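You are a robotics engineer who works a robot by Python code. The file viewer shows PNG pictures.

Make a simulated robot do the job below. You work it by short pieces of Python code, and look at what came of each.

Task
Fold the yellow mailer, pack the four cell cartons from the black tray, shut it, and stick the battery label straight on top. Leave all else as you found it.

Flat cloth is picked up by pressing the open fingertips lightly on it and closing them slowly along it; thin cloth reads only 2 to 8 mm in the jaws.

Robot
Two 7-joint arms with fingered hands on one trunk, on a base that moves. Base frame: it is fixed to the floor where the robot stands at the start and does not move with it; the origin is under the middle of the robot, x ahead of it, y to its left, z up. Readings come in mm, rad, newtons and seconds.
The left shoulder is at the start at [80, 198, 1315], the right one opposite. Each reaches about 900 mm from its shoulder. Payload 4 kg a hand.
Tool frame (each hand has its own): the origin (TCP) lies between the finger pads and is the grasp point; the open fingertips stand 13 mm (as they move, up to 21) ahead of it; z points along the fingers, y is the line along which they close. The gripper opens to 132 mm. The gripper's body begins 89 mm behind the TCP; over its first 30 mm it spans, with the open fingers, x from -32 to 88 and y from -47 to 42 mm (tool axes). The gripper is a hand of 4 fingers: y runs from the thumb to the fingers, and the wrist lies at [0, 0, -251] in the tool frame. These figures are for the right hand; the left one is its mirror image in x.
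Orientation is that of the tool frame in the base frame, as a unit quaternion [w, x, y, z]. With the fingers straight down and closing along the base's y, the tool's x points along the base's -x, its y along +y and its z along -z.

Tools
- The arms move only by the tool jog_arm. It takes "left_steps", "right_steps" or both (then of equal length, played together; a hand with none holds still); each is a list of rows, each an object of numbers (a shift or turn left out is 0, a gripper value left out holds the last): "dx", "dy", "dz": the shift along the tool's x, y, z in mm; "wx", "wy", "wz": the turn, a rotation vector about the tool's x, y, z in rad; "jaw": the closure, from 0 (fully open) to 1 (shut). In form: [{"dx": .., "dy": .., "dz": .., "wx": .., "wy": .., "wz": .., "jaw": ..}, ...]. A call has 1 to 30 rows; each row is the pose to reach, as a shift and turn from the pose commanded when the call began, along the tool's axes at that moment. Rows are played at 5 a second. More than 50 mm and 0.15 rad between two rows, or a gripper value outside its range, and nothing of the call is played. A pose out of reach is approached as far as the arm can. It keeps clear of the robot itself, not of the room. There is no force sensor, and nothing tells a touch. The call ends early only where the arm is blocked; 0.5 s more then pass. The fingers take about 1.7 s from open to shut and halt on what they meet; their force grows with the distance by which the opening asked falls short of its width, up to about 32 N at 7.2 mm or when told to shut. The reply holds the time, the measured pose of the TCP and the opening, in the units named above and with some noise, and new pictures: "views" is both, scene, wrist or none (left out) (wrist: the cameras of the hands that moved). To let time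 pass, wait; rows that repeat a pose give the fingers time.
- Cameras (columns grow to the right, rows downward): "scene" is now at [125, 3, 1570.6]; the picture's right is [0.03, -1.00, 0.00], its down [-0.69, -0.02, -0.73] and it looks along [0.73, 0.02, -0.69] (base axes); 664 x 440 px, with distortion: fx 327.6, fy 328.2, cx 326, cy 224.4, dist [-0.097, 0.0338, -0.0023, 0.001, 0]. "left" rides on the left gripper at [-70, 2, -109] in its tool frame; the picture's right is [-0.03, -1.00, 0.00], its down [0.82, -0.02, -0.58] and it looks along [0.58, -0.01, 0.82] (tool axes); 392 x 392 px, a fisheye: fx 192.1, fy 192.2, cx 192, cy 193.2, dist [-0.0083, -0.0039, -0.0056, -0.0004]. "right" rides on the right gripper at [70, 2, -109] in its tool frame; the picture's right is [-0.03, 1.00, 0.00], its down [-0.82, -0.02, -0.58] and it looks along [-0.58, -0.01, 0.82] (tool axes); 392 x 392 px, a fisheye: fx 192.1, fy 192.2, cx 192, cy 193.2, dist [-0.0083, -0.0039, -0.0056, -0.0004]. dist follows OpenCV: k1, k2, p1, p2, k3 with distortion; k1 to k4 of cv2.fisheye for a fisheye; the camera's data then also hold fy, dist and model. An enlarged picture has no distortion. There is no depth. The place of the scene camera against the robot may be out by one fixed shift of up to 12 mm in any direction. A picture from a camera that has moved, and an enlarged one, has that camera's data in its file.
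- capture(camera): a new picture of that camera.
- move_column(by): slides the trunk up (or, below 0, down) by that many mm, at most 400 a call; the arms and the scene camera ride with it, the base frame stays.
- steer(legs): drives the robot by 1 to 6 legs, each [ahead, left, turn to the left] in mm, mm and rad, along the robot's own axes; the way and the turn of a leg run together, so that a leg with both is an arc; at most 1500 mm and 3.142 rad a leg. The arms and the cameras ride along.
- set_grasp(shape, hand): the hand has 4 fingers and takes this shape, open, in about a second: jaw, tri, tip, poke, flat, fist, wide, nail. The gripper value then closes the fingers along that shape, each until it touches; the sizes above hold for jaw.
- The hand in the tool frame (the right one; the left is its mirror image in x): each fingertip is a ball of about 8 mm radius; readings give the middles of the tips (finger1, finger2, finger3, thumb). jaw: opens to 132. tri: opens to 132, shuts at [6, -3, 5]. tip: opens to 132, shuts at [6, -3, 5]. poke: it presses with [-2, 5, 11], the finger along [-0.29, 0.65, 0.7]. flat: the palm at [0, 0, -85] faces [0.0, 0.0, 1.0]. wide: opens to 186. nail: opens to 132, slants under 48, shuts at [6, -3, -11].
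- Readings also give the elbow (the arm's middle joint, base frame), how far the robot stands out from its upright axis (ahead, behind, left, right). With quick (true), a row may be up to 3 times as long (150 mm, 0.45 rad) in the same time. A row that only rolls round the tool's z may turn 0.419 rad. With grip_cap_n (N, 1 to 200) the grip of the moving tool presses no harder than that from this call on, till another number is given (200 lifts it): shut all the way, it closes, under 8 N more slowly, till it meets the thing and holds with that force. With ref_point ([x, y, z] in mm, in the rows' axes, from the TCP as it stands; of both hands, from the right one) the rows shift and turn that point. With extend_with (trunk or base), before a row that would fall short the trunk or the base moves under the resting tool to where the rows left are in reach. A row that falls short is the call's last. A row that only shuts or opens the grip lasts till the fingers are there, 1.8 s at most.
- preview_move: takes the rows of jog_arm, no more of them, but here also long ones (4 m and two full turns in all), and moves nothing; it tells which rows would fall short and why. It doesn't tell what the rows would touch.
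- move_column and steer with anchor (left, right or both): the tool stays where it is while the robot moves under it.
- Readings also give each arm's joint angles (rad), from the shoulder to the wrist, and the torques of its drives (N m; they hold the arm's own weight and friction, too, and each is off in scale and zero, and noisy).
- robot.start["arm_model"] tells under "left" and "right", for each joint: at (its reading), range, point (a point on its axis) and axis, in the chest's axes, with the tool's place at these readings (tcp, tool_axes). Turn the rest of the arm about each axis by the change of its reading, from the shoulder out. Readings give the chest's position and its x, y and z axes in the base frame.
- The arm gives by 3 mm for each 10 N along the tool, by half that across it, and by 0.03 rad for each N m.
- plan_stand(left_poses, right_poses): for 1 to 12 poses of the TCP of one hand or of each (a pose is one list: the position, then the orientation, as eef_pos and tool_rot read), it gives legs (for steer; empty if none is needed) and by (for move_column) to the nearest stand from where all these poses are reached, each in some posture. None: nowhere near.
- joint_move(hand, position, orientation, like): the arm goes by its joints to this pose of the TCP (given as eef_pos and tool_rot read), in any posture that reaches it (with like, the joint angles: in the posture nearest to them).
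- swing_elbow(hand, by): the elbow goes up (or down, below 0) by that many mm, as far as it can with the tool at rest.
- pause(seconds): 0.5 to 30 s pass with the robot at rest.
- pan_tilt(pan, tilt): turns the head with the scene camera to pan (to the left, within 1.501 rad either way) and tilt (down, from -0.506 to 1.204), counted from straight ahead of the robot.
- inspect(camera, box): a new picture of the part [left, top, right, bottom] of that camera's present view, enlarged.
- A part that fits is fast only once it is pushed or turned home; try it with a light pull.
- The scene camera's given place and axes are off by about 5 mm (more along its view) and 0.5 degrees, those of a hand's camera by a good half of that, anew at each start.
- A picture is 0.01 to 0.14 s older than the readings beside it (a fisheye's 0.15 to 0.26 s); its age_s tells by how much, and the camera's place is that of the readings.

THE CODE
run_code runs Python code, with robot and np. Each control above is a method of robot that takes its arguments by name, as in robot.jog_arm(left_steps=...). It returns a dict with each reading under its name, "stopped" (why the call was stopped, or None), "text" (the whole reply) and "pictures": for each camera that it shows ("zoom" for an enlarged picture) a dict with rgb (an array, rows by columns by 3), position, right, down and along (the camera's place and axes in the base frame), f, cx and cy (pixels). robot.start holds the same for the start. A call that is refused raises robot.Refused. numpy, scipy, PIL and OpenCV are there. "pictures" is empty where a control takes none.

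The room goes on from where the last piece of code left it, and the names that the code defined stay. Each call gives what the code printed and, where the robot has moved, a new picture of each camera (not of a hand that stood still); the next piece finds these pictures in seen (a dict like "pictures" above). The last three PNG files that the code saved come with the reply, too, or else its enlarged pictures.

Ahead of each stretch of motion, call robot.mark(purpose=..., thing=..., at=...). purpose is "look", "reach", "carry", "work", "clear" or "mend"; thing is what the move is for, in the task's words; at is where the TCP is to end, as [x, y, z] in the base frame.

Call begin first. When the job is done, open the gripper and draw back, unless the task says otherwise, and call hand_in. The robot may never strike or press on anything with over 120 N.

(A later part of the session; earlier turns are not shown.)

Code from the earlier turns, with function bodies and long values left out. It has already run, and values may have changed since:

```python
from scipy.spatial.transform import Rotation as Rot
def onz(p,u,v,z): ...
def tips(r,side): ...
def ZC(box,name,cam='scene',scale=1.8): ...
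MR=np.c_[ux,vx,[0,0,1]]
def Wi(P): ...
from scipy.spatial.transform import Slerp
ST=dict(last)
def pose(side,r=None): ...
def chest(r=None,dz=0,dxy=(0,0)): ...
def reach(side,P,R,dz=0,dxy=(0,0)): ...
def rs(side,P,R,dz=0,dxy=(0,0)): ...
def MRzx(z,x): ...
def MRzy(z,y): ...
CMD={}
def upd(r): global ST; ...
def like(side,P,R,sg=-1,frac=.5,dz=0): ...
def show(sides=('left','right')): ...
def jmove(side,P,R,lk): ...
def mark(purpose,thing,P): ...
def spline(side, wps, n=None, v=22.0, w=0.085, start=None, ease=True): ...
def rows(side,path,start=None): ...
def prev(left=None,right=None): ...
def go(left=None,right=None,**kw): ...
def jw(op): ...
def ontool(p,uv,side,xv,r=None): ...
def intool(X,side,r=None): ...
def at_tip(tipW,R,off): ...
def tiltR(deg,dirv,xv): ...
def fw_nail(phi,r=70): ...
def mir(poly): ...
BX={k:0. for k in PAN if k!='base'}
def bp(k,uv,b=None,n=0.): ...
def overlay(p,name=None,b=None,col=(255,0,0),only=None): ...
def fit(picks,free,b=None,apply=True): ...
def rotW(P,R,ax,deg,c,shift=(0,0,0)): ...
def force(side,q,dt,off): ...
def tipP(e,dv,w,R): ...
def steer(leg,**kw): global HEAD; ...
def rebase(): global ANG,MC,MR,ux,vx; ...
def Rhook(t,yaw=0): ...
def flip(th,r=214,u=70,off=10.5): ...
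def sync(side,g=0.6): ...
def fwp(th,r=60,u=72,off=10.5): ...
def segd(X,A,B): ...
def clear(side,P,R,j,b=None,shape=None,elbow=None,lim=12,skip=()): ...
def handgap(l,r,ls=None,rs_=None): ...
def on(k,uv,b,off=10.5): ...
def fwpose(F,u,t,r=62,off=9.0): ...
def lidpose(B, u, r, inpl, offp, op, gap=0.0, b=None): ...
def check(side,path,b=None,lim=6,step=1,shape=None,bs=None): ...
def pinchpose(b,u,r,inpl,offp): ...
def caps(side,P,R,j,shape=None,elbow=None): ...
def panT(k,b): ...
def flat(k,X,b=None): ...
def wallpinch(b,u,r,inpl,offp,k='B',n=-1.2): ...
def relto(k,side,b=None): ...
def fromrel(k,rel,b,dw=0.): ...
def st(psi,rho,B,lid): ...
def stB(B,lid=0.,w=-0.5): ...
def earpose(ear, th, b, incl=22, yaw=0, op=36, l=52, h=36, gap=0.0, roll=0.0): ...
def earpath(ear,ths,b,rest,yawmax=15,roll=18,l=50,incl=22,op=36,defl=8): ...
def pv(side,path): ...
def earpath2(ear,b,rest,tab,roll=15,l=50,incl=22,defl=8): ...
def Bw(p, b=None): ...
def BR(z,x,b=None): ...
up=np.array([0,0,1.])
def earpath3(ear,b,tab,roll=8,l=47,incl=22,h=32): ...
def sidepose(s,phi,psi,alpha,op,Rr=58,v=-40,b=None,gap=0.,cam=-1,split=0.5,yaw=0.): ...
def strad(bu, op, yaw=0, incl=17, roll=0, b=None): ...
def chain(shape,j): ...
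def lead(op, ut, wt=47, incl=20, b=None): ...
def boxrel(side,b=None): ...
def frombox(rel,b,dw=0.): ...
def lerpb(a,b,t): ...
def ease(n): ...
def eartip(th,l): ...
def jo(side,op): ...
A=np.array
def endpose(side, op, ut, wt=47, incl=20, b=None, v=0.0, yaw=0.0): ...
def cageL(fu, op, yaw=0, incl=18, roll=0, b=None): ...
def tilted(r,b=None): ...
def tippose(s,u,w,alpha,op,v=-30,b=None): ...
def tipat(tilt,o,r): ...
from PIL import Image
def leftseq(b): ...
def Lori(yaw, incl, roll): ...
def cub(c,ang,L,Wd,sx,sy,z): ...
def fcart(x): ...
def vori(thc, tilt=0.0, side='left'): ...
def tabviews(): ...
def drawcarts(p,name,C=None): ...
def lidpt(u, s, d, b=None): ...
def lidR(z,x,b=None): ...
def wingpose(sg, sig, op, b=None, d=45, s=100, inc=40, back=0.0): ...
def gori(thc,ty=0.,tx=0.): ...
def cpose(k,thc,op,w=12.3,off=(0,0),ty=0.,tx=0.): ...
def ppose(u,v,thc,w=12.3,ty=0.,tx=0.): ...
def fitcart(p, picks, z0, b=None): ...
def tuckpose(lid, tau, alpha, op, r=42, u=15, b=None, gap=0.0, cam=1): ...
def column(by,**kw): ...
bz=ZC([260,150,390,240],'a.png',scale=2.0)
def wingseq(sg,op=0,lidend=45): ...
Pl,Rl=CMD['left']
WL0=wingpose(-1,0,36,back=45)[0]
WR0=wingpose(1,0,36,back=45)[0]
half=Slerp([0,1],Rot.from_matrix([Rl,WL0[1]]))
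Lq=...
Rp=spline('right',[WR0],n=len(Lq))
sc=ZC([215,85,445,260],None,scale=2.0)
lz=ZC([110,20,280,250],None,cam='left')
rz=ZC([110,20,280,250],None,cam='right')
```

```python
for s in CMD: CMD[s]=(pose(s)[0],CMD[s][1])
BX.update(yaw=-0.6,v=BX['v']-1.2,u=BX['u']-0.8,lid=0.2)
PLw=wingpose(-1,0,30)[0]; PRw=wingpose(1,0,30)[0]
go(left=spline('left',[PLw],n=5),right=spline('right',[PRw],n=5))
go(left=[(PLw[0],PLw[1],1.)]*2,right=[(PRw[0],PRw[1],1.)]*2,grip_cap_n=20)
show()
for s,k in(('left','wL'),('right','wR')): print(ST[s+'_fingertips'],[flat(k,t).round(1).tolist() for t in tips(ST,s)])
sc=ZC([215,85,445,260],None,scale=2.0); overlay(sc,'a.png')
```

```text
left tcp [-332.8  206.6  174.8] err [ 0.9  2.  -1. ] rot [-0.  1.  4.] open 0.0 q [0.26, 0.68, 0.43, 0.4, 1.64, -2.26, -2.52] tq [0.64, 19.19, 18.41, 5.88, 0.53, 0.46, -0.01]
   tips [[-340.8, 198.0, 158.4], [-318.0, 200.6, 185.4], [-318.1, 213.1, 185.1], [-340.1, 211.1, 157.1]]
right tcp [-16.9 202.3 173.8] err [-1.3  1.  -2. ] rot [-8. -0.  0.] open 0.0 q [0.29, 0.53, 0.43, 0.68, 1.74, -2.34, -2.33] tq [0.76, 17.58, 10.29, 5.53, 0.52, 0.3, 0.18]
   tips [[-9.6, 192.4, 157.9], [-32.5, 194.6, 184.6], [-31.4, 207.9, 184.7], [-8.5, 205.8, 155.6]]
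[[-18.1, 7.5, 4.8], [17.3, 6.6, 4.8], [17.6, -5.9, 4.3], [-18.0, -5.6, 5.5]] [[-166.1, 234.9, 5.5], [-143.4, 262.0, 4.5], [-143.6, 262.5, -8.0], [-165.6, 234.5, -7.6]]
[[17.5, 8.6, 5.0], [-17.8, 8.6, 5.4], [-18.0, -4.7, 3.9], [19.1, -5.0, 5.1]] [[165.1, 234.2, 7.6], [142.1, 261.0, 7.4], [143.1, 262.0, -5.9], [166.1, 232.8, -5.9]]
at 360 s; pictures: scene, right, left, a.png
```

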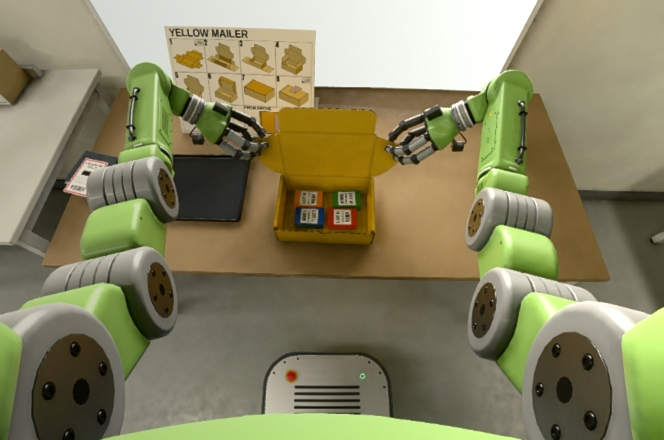

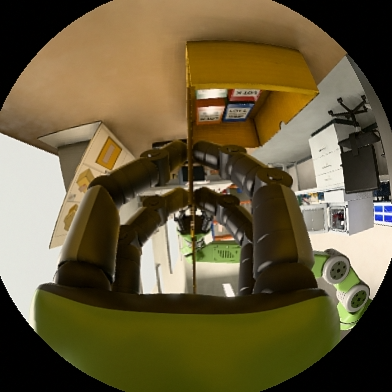

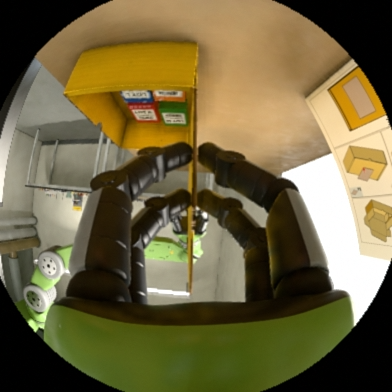

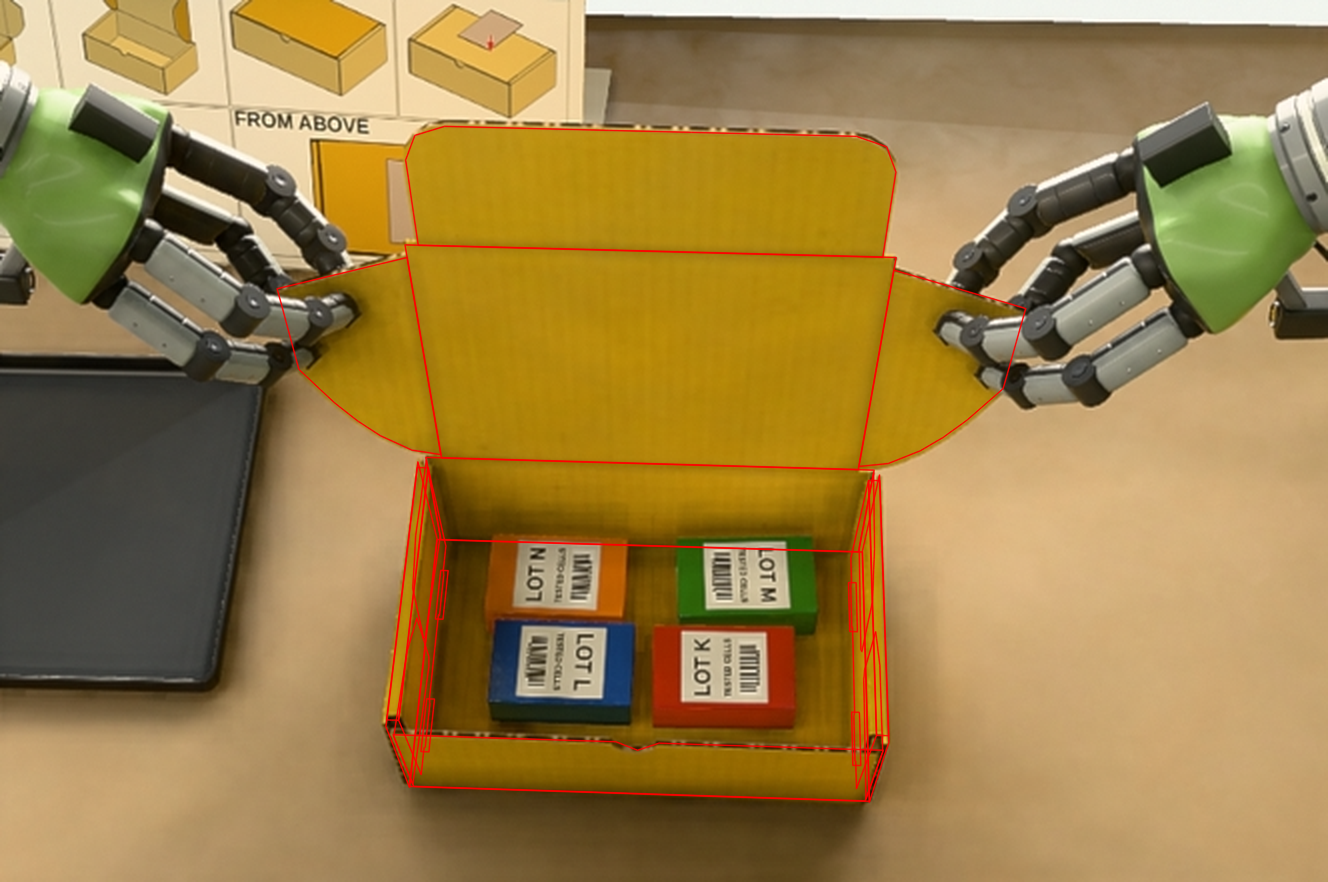

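```python
def es(n): t=np.arange(1,n+1)/n; return 0.6*t+0.4*(3*t*t-2*t**3)
sg_=96*es(18)
Lq=[wingpose(-1,s,0)[0] for s in sg_]; Rp=[wingpose(1,s,0)[0] for s in sg_]
print(prev(Lq,Rp)[:60])
mark('work','wings of the mailer lid',Lq[-1][0])
go(left=Lq,right=Rp); show()
BX.update(wL=95,wR=95)
for s,k in(('left','wL'),('right','wR')): print(ST[s+'_fingertips'],[flat(k,t).round(1).tolist() for t in tips(ST,s)])
sc=ZC([215,85,445,260],None,scale=2.0); overlay(sc,'a.png')
lz=ZC([120,30,270,230],'b.png',cam='left')
rz=ZC([120,30,270,230],'c.png',cam='right')
```

```text
every row is in reach
left fingertips at the last pose, as n
left tcp [-279.6  154.7  179. ] err [ 0.4 -0.7 -0. ] rot [-2.  3.  3.] open 0.0 q [-0.34, -0.54, 1.02, 1.42, 0.06, -1.36, -0.77] tq [-1.65, 8.55, 16.95, 6.74, 0.1, 1.32, -0.03]
   tips [[-271.7, 145.8, 163.0], [-274.4, 170.8, 188.1], [-286.9, 169.4, 188.8], [-284.5, 145.7, 162.3]]
right tcp [-71.8 154.4 180.1] err [-1.6  1.2  1.1] rot [-1.  2. -5.] open 0.0 q [-0.38, -0.4, 0.76, 1.61, 0.04, -1.5, -0.63] tq [-0.54, 8.53, 8.75, 6.05, -0.2, 0.63, 0.19]
   tips [[-80.2, 145.9, 164.5], [-77.1, 170.8, 189.3], [-65.3, 169.0, 190.4], [-68.4, 144.3, 162.5]]
[[-18.2, 7.2, 4.1], [17.3, 6.6, 4.8], [17.6, -5.9, 4.3], [-18.0, -5.6, 5.5]] [[-168.2, 236.1, 8.5], [-144.8, 262.8, 7.5], [-145.2, 263.4, -5.0], [-167.2, 235.3, -4.3]]
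[[17.8, 7.4, 4.0], [-17.5, 7.2, 4.9], [-18.0, -4.7, 3.9], [19.4, -4.5, 5.3]] [[166.3, 237.7, 10.1], [142.9, 264.1, 9.4], [143.6, 265.1, -2.5], [166.6, 235.6, -1.8]]
at 364 s; pictures: scene, right, left, a.png, b.png, c.png
```

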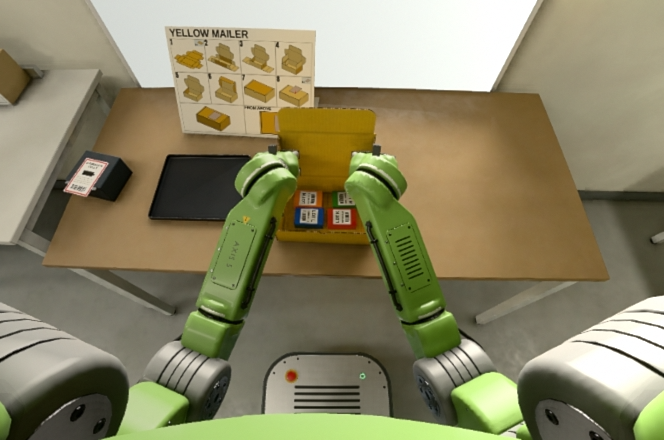

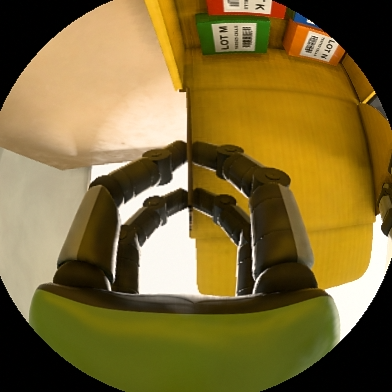

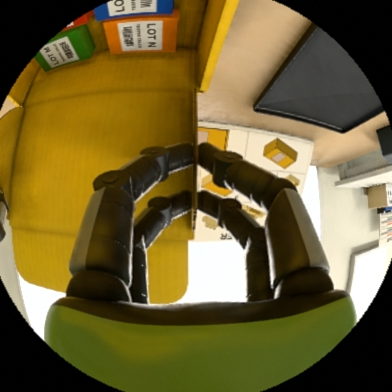

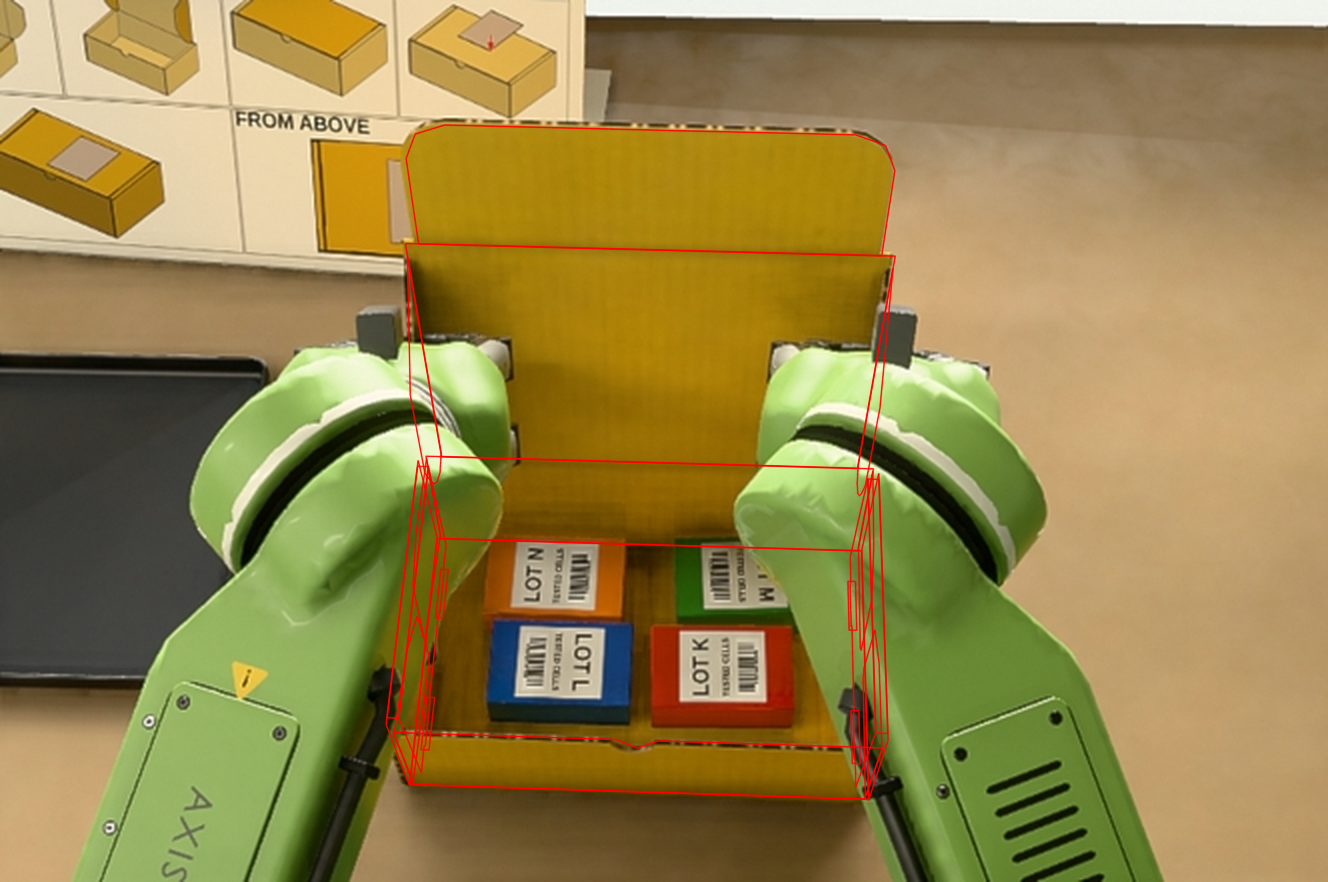

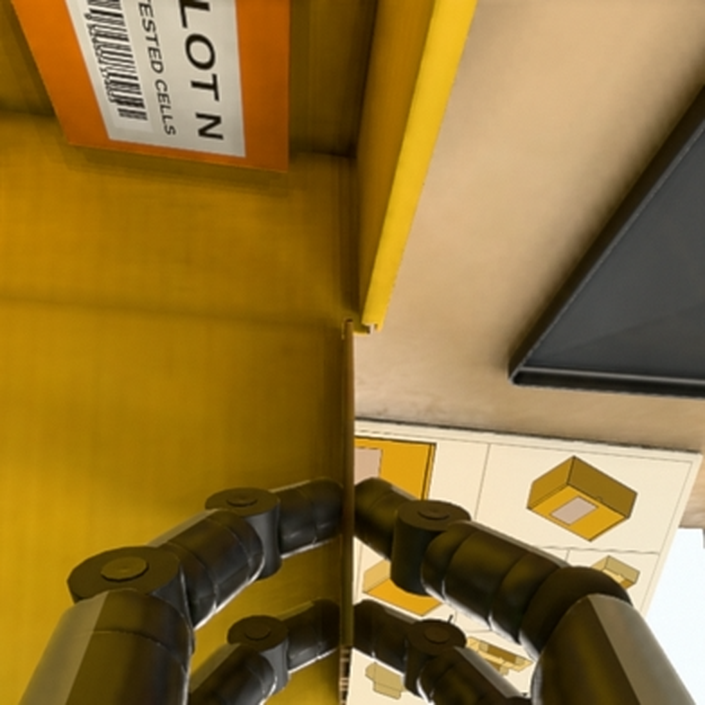

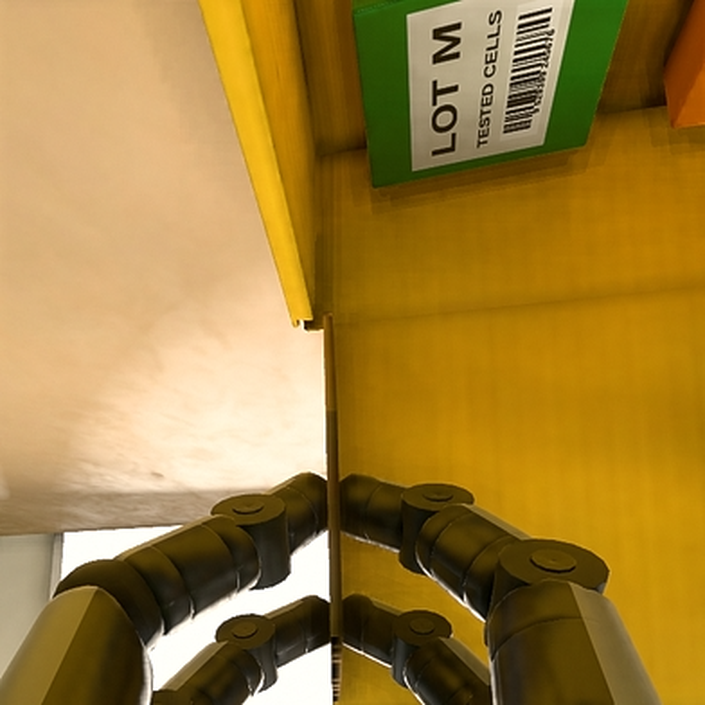

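```python
t_=es(18)
Lq=[wingpose(-1,96-2*t,0,dict(BX,lid=0.2+45*t))[0] for t in t_]; Rp=[wingpose(1,96-3*t,0,dict(BX,lid=0.2+45*t))[0] for t in t_]
print(prev(Lq,Rp)[:60],handgap(Lq[-1],Rp[-1]))
check('left',Lq[-2:],b=dict(BX,lid=45,wL=0,wR=0),lim=14)
mark('work','lid of the mailer',Lq[-1][0])
go(left=Lq,right=Rp); show()
BX.update(lid=45.2,wL=94,wR=93)
for s,k in(('left','wL'),('right','wR')): print(ST[s+'_fingertips'],[flat(k,t).round(1).tolist() for t in tips(ST,s)])
sc=ZC([215,110,445,285],None,scale=2.0); overlay(sc,'a.png')
lz=ZC([90,60,300,300],'b.png',cam='left')
rz=ZC([90,60,300,300],'c.png',cam='right')
```

```text
every row is in reach
left fingertips at the last pose, as n (87, 'wrist', 'wrist')
   left 1 {'sL:mid-': 13}
left tcp [-282.2   91.4  118.4] err [ 0.1 -0.9  0.2] rot [ 3.  2. -4.] open 0.0 q [-0.49, -0.4, 0.09, 1.57, -1.93, -0.7, 0.83] tq [-1.67, 3.5, 10.07, 6.86, -0.68, -0.56, -0.11]
   tips [[-273.6, 96.7, 100.8], [-276.6, 96.0, 136.1], [-289.1, 95.0, 135.8], [-287.3, 97.1, 100.3]]
right tcp [-69.2  88.6 119.5] err [-0.9 -1.4  1.4] rot [ 1.  0. -3.] open 0.0 q [-0.61, -0.39, 0.08, 1.57, -1.71, -0.88, 0.74] tq [-0.05, 2.74, 2.21, 3.41, -0.24, 0.18, 0.17]
   tips [[-77.0, 93.4, 102.1], [-75.1, 92.8, 137.4], [-62.0, 91.5, 137.8], [-65.1, 94.1, 100.1]]
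[[-18.1, 8.1, 4.5], [17.3, 6.6, 4.8], [17.6, -5.9, 4.3], [-18.0, -5.6, 5.5]] [[-167.8, 236.7, 8.1], [-144.8, 263.7, 6.7], [-145.0, 264.2, -5.8], [-166.9, 236.1, -5.5]]
[[17.8, 7.4, 4.0], [-17.6, 6.7, 4.3], [-18.5, -6.4, 3.7], [19.4, -4.5, 5.3]] [[167.6, 238.5, 8.2], [144.7, 265.4, 7.5], [144.6, 266.5, -5.6], [167.7, 236.4, -3.7]]
at 368 s; pictures: scene, right, left, a.png, b.png, c.png
```

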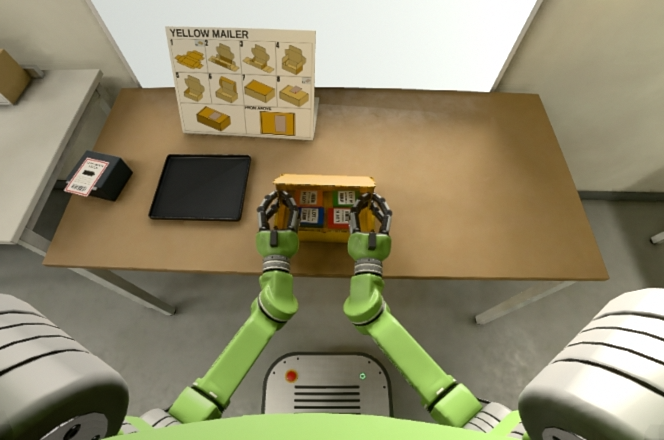

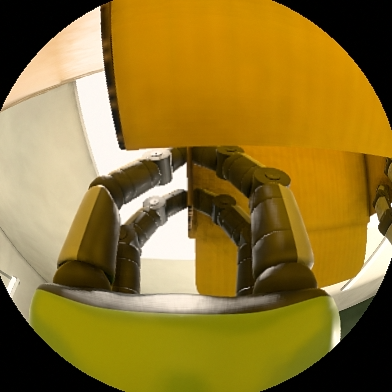

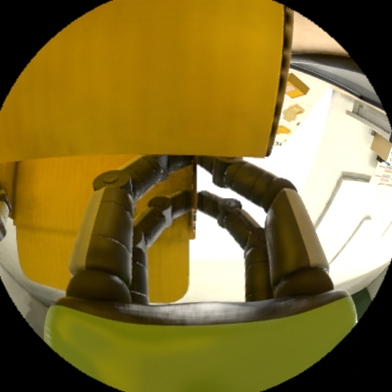

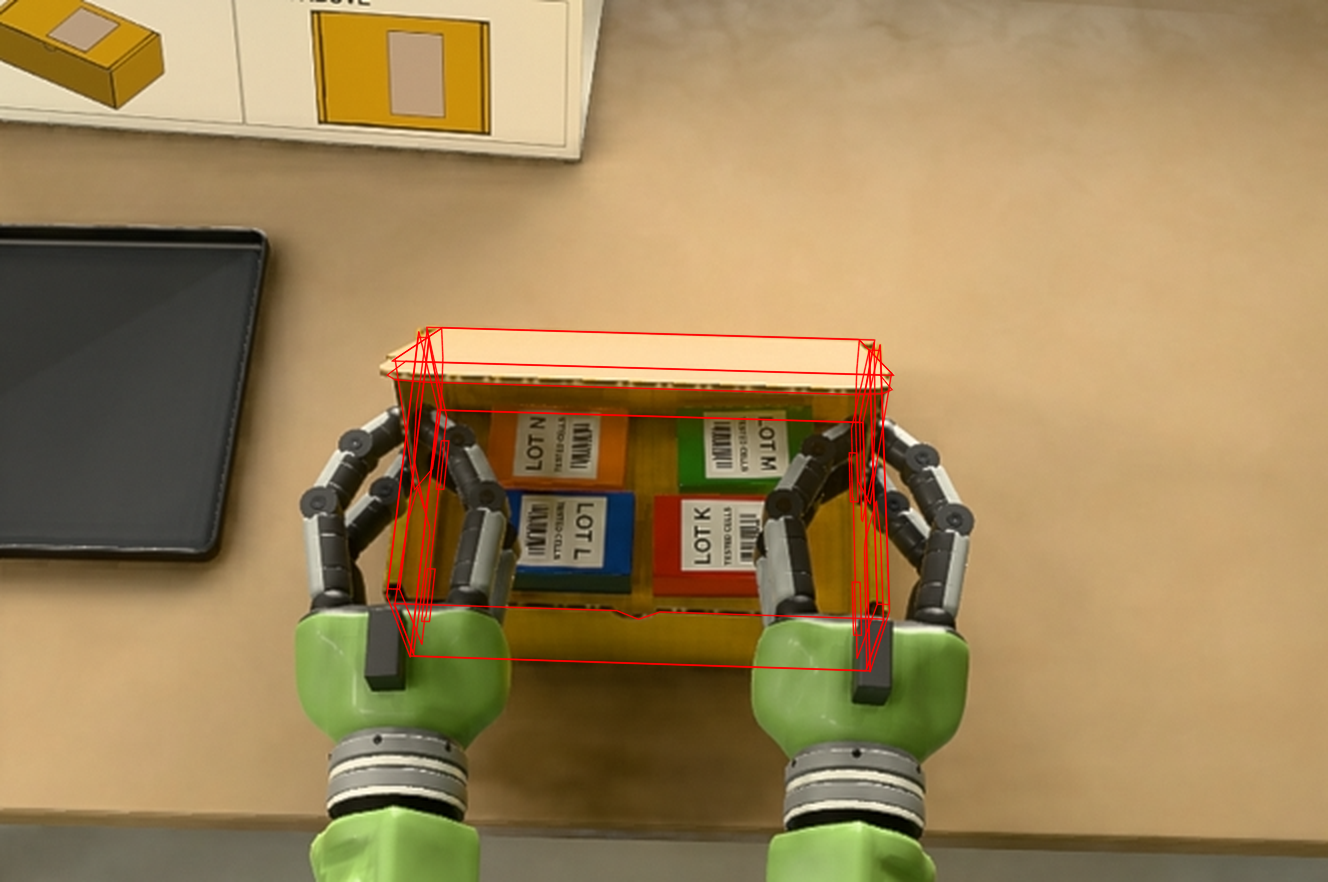

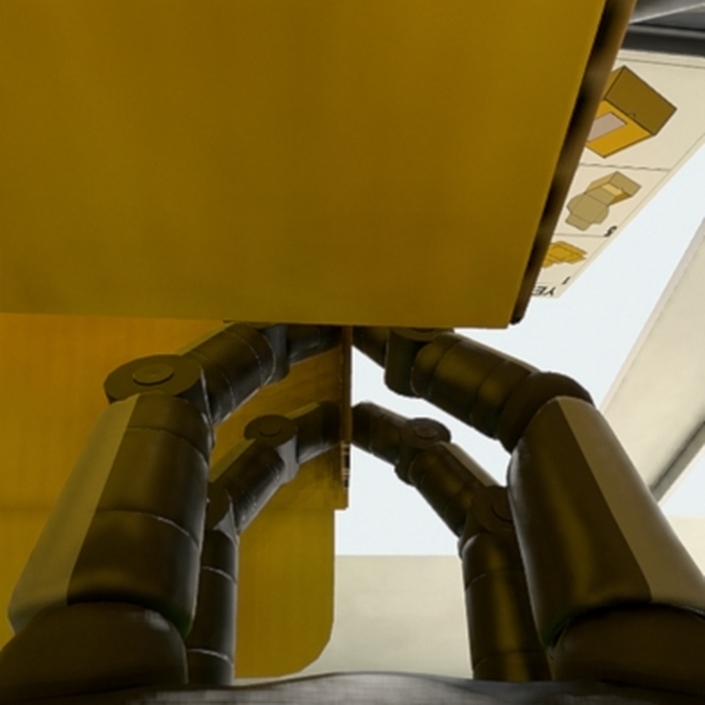

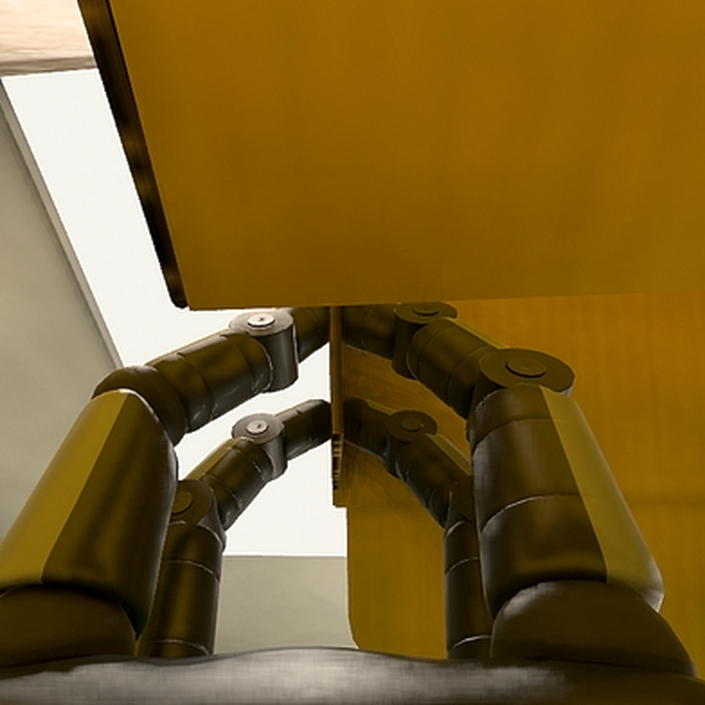

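```python
a=ZC([262,168,312,232],None,scale=1.0)['rgb']; b_=ZC([342,170,392,234],None,scale=1.0)['rgb']
Image.fromarray(np.hstack([a[:,150:520],b_[:,150:520]])).resize((1480,880)).save('a.png')
Pr,Rr_=CMD['right']
T0=tuckpose(45.2,0,40,48,u=0,gap=10)[0]
sl=Slerp([0,1],Rot.from_matrix([Rr_,T0[1]]))
def pitched(a,roll=0): return BR((0,np.cos(np.radians(a)),-np.sin(np.radians(a))),(0,-np.sin(np.radians(a)),-np.cos(np.radians(a))))@Rot.from_rotvec([0,0,np.radians(roll)]).as_matrix()
print(np.round(MR.T@pitched(0),2),np.round(MR.T@Rr_,2),np.round(MR.T@pitched(99,-90),2),np.round(MR.T@T0[1],2))
wps=[(Pr-Rr_[:,2]*45+MR@A([6,0,6]),Rr_,jw(36)),(Bw((160,-85,175)),pitched(28,-5),jw(40)),(Bw((135,-50,255)),pitched(66,-40),jw(48)),(Bw((40,0,262)),pitched(93,-82),jw(48)),T0]
Rp=spline('right',wps,start=(Pr,Rr_,jw(36)),v=26,w=0.12)
print(len(Rp),pv('right',Rp)); check('right',Rp,lim=12); print(min(handgap((*CMD['left'],1.),p)[0] for p in Rp))
for p in Rp[::2]: print(rs('right',p[0],p[1]).split('|')[1])
```

```text
[[ 0. -1.  0.]
 [ 0.  0.  1.]
 [-1.  0.  0.]] [[-0.  -1.   0.1]
 [ 0.   0.1  1. ]
 [-1.   0.   0. ]] [[ 1.  -0.  -0. ]
 [-0.  -1.  -0.2]
 [ 0.   0.2 -1. ]] [[ 1.  -0.  -0. ]
 [-0.  -1.  -0.1]
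 [ 0.   0.1 -1. ]]
27 every row is in reach
   right 12 {'tuck:tip+': 7}
   right 13 {'tuck:tip+': 5}
   right 14 {'tuck:tip+': 6}
   right 15 {'tuck:tip+': 6}
   right 16 {'tuck:tip+': 8}
   right 17 {'tuck:tip+': 11}
   right 18 {'tuck:tip+': 7}
   right 19 {'tuck:tip+': 8}
   right 26 {'tuck:tip+': 9}
88
 n8 q1 -0.6 q5 -1.9..-1.7 q6 -1.2..-0.9 q7 0.8..1.4
 n7 q1 -0.7 q5 -1.8..-1.6 q6 -1.2..-1.0 q7 0.7..1.3
 n4 q1 -0.6 q5 -1.6..-1.3 q6 -0.8..-0.8 q7 0.3..0.6
 n3 q1 -0.4 q5 -0.9..-0.7 q6 -0.7..-0.6 q7 -0.5..-0.3
 n3 q1 -0.3 q5 -0.2..-0.1 q6 -1.0..-0.9 q7 -1.0..-1.0
 n4 q1 -0.2 q5 0.2..0.3 q6 -1.5..-1.2 q7 -1.3..-1.2
 n6 q1 -0.2 q5 0.4..0.6 q6 -2.1..-1.6 q7 -1.3..-1.1
 n7 q1 -0.2 q5 0.6..1.1 q6 -2.8..-2.0 q7 -1.3..-0.8
 n4 q1 -0.2 q5 0.8..1.2 q6 -2.8..-2.3 q7 -1.3..-1.0
 n3 q1 -0.2 q5 0.9..1.2 q6 -2.7..-2.4 q7 -1.4..-1.2
 n2 q1 -0.3 q5 1.0..1.1 q6 -2.7..-2.5 q7 -1.5..-1.4
 n3 q1 -0.3 q5 1.0..1.2 q6 -2.8..-2.4 q7 -1.7..-1.4
 n3 q1 -0.4 q5 1.0..1.3 q6 -2.8..-2.4 q7 -1.7..-1.4
 n3 q1 -0.4 q5 1.0..1.2 q6 -2.7..-2.4 q7 -1.8..-1.5
at 368 s; pictures: scene, a.png
```

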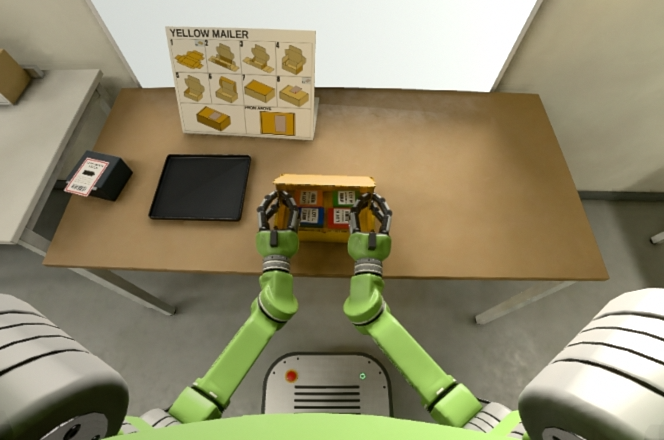

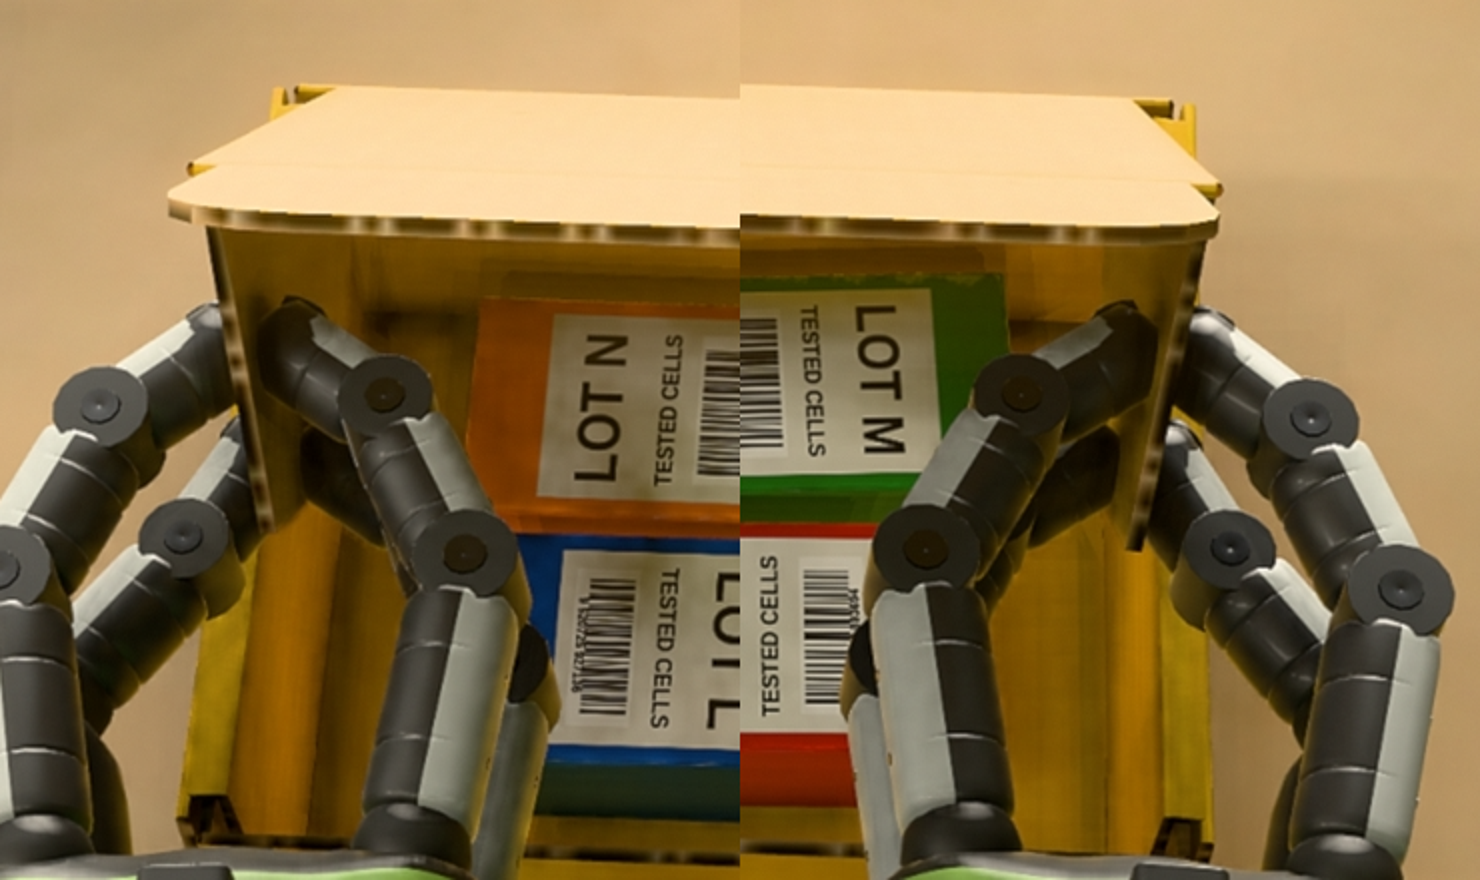

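```python
wps=[(Pr-Rr_[:,2]*45+MR@A([6,0,6]),Rr_,jw(36)),(Bw((170,-85,175)),pitched(28,-5),jw(40)),(Bw((152,-40,255)),pitched(62,-40),jw(48)),(Bw((55,8,266)),pitched(90,-80),jw(48)),T0]
Rp=spline('right',wps,start=(Pr,Rr_,jw(36)),v=28,w=0.125)
print(len(Rp),pv('right',Rp)); check('right',Rp,lim=12)
mark('clear','right wing of the mailer lid',wps[0][0])
go(right=[(Pr,Rr_,jw(36))]*2); print(ST['right_gripper_width'],ST['right_fingertips'])
b_=ZC([330,165,400,240],'b.png',scale=1.5)
```

```text
25 every row is in reach
   right 24 {'tuck:tip+': 9}
37.2 [[17.9, 26.1, 4.8], [-18.2, 25.6, 4.6], [-17.7, -26.5, 5.0], [18.9, -26.4, 5.7]]
at 371 s; pictures: scene, right, b.png
```

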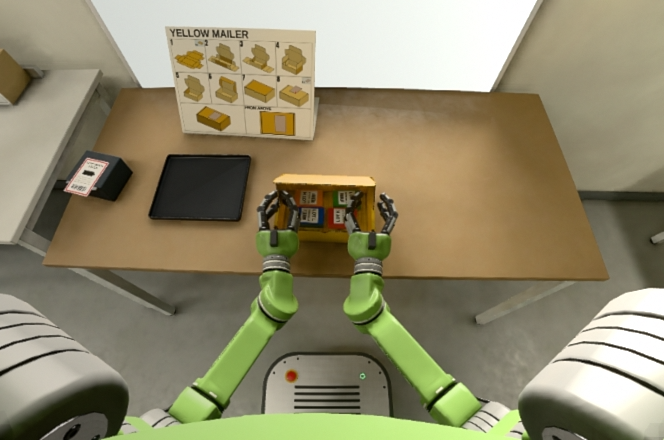

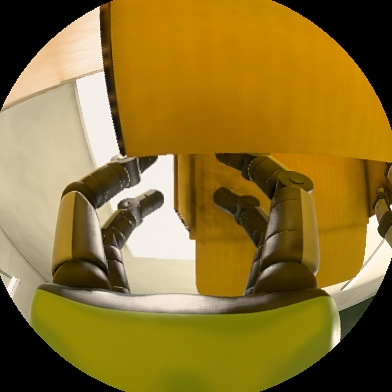

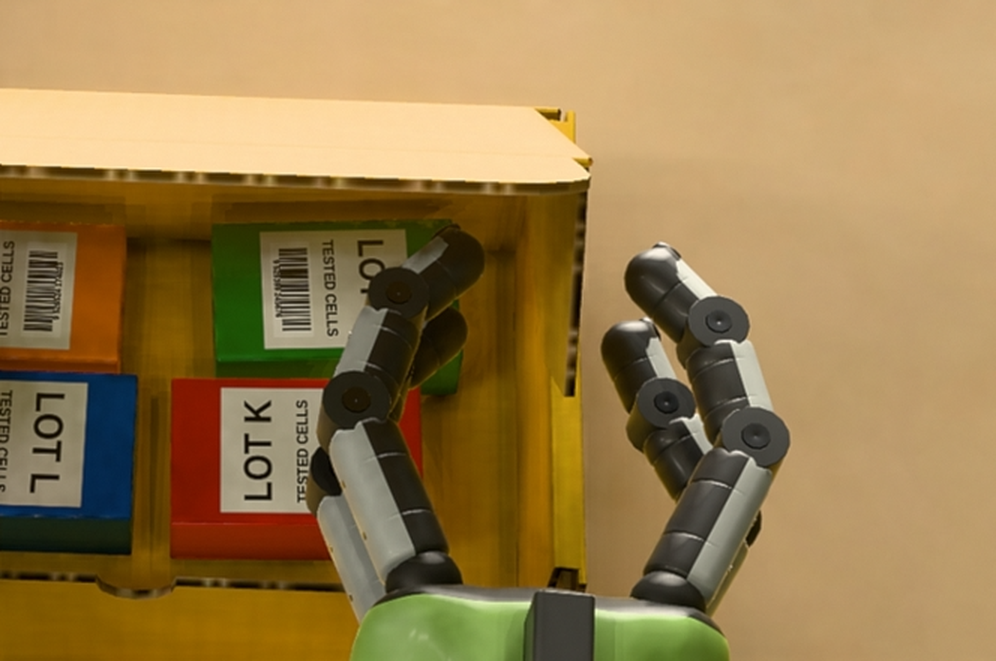

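```python
BX['wR']=88
mark('reach','tuck flap of the mailer lid',T0[0])
go(right=Rp); show()
print([flat('lid',t).round(1).tolist() for t in tips(ST,'right')])
sc=ZC([215,110,445,285],None,scale=2.0); overlay(sc,'a.png')
rz=ZC([80,30,320,290],None,cam='right'); overlay(rz,'c.png')
```

```text
left tcp [-280.7   92.5  117.5] err [ 1.7  0.2 -0.7] rot [ 0.  7. -3.] open 0.0 q [-0.5, -0.38, 0.06, 1.58, -1.93, -0.7, 0.84] tq [-0.13, 2.57, 7.42, 5.64, -0.32, -0.31, 0.03]
   tips [[-272.1, 97.7, 99.8], [-274.9, 97.2, 135.1], [-287.4, 96.2, 134.9], [-285.8, 98.2, 99.4]]
right tcp [-179.   120.5  230. ] err [-3.5  3.8  0.2] rot [-3.  5.  1.] open 47.6 q [-0.39, 0.31, 1.2, 0.31, 1.12, -2.58, -1.64] tq [0.04, 16.02, 10.53, 5.47, 0.08, -0.1, 0.14]
   tips [[-161.1, 88.5, 230.4], [-197.2, 89.1, 230.4], [-197.2, 151.5, 220.2], [-159.2, 150.2, 220.2]]
[[14.7, 338.8, -23.1], [-21.4, 338.6, -23.3], [-22.1, 289.8, -63.5], [15.9, 290.5, -62.8]]
at 376 s; pictures: scene, right, a.png, c.png
```

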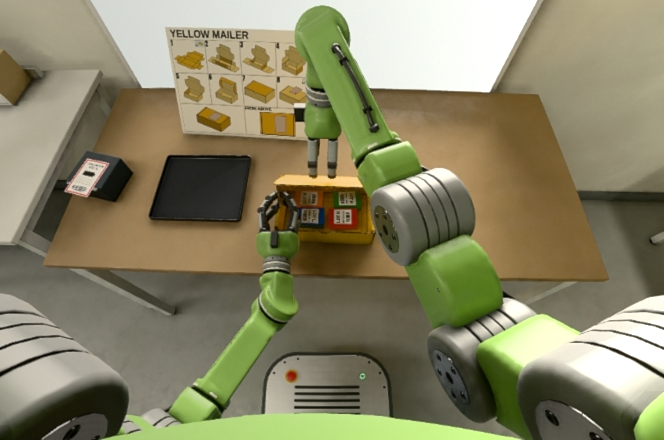

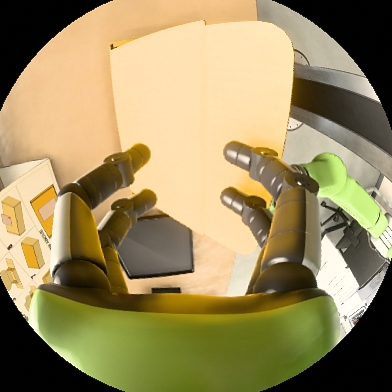

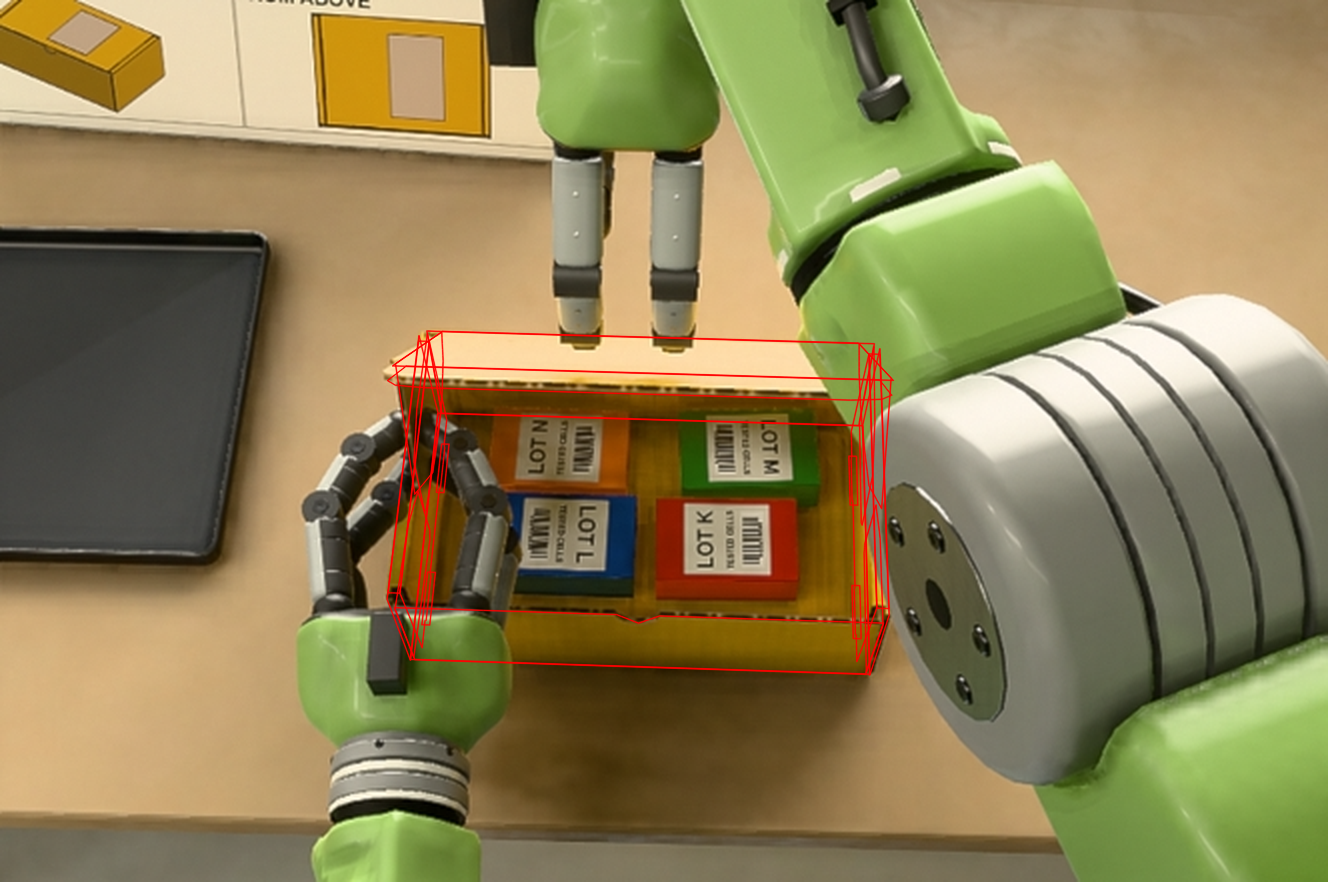

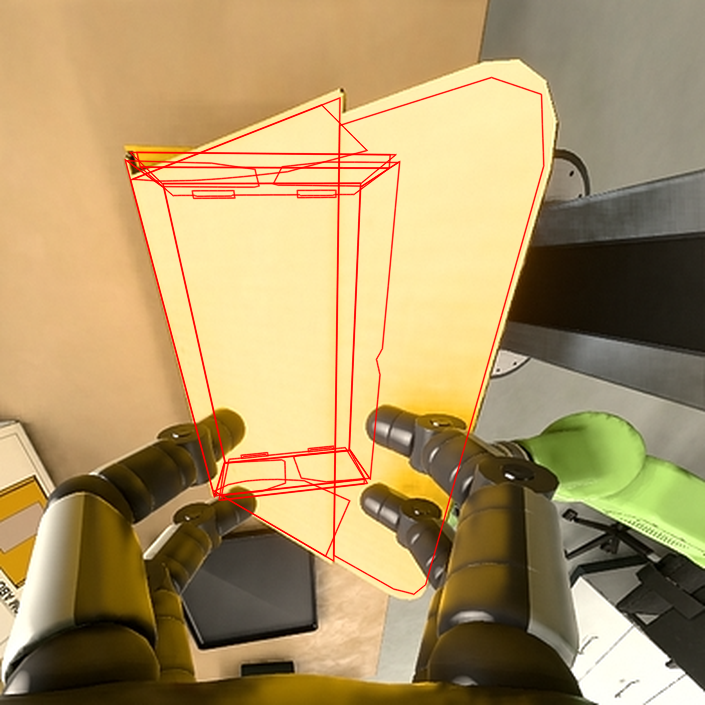

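```python
CMD['right']=(CMD['right'][0]+MR@A([-2,3,0]),CMD['right'][1])
wps=[tuckpose(45.2,t,a,48,u=0)[0] for t,a in[(0,40),(15,42.5),(30,45),(45,47),(60,49),(75,51.5)]]
Rp=spline('right',wps,n=16)
print(pv('right',Rp))
mark('work','tuck flap of the mailer lid',wps[-1][0])
go(right=Rp); show(); BX['tuck']=75
print([flat('lid',t).round(1).tolist() for t in tips(ST,'right')])
sc=ZC([215,110,445,285],None,scale=2.0); overlay(sc,'a.png')
rz=ZC([80,30,320,290],None,cam='right'); overlay(rz,'c.png')
lz=ZC([10,100,260,330],None,cam='left'); overlay(lz,'b.png')
```

```text
every row is in reach
left tcp [-280.7   92.9  117.3] err [ 1.7  0.6 -0.9] rot [ 6.  5. -1.] open 0.0 q [-0.5, -0.38, 0.05, 1.58, -1.94, -0.71, 0.85] tq [-0.11, 3.88, 10.58, 8.11, -0.75, -1.55, -0.03]
   tips [[-271.6, 99.3, 100.2], [-274.4, 97.4, 135.5], [-286.9, 96.4, 136.1], [-285.7, 98.7, 99.2]]
right tcp [-178.3   87.5  182.8] err [-2.5  0.   1.1] rot [-9.  2. -8.] open 48.0 q [-0.46, -0.1, 1.28, 0.72, 0.87, -2.37, -1.75] tq [0.74, 10.07, 7.84, 3.83, -0.49, -0.14, 0.08]
   tips [[-161.5, 54.3, 175.8], [-196.8, 55.9, 176.4], [-196.2, 120.0, 179.1], [-158.3, 118.3, 179.1]]
[[14.7, 320.3, 38.6], [-20.6, 319.9, 37.3], [-20.8, 279.7, -12.7], [17.2, 280.6, -11.7]]
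at 380 s; pictures: scene, right, left, a.png, c.png, b.png
```

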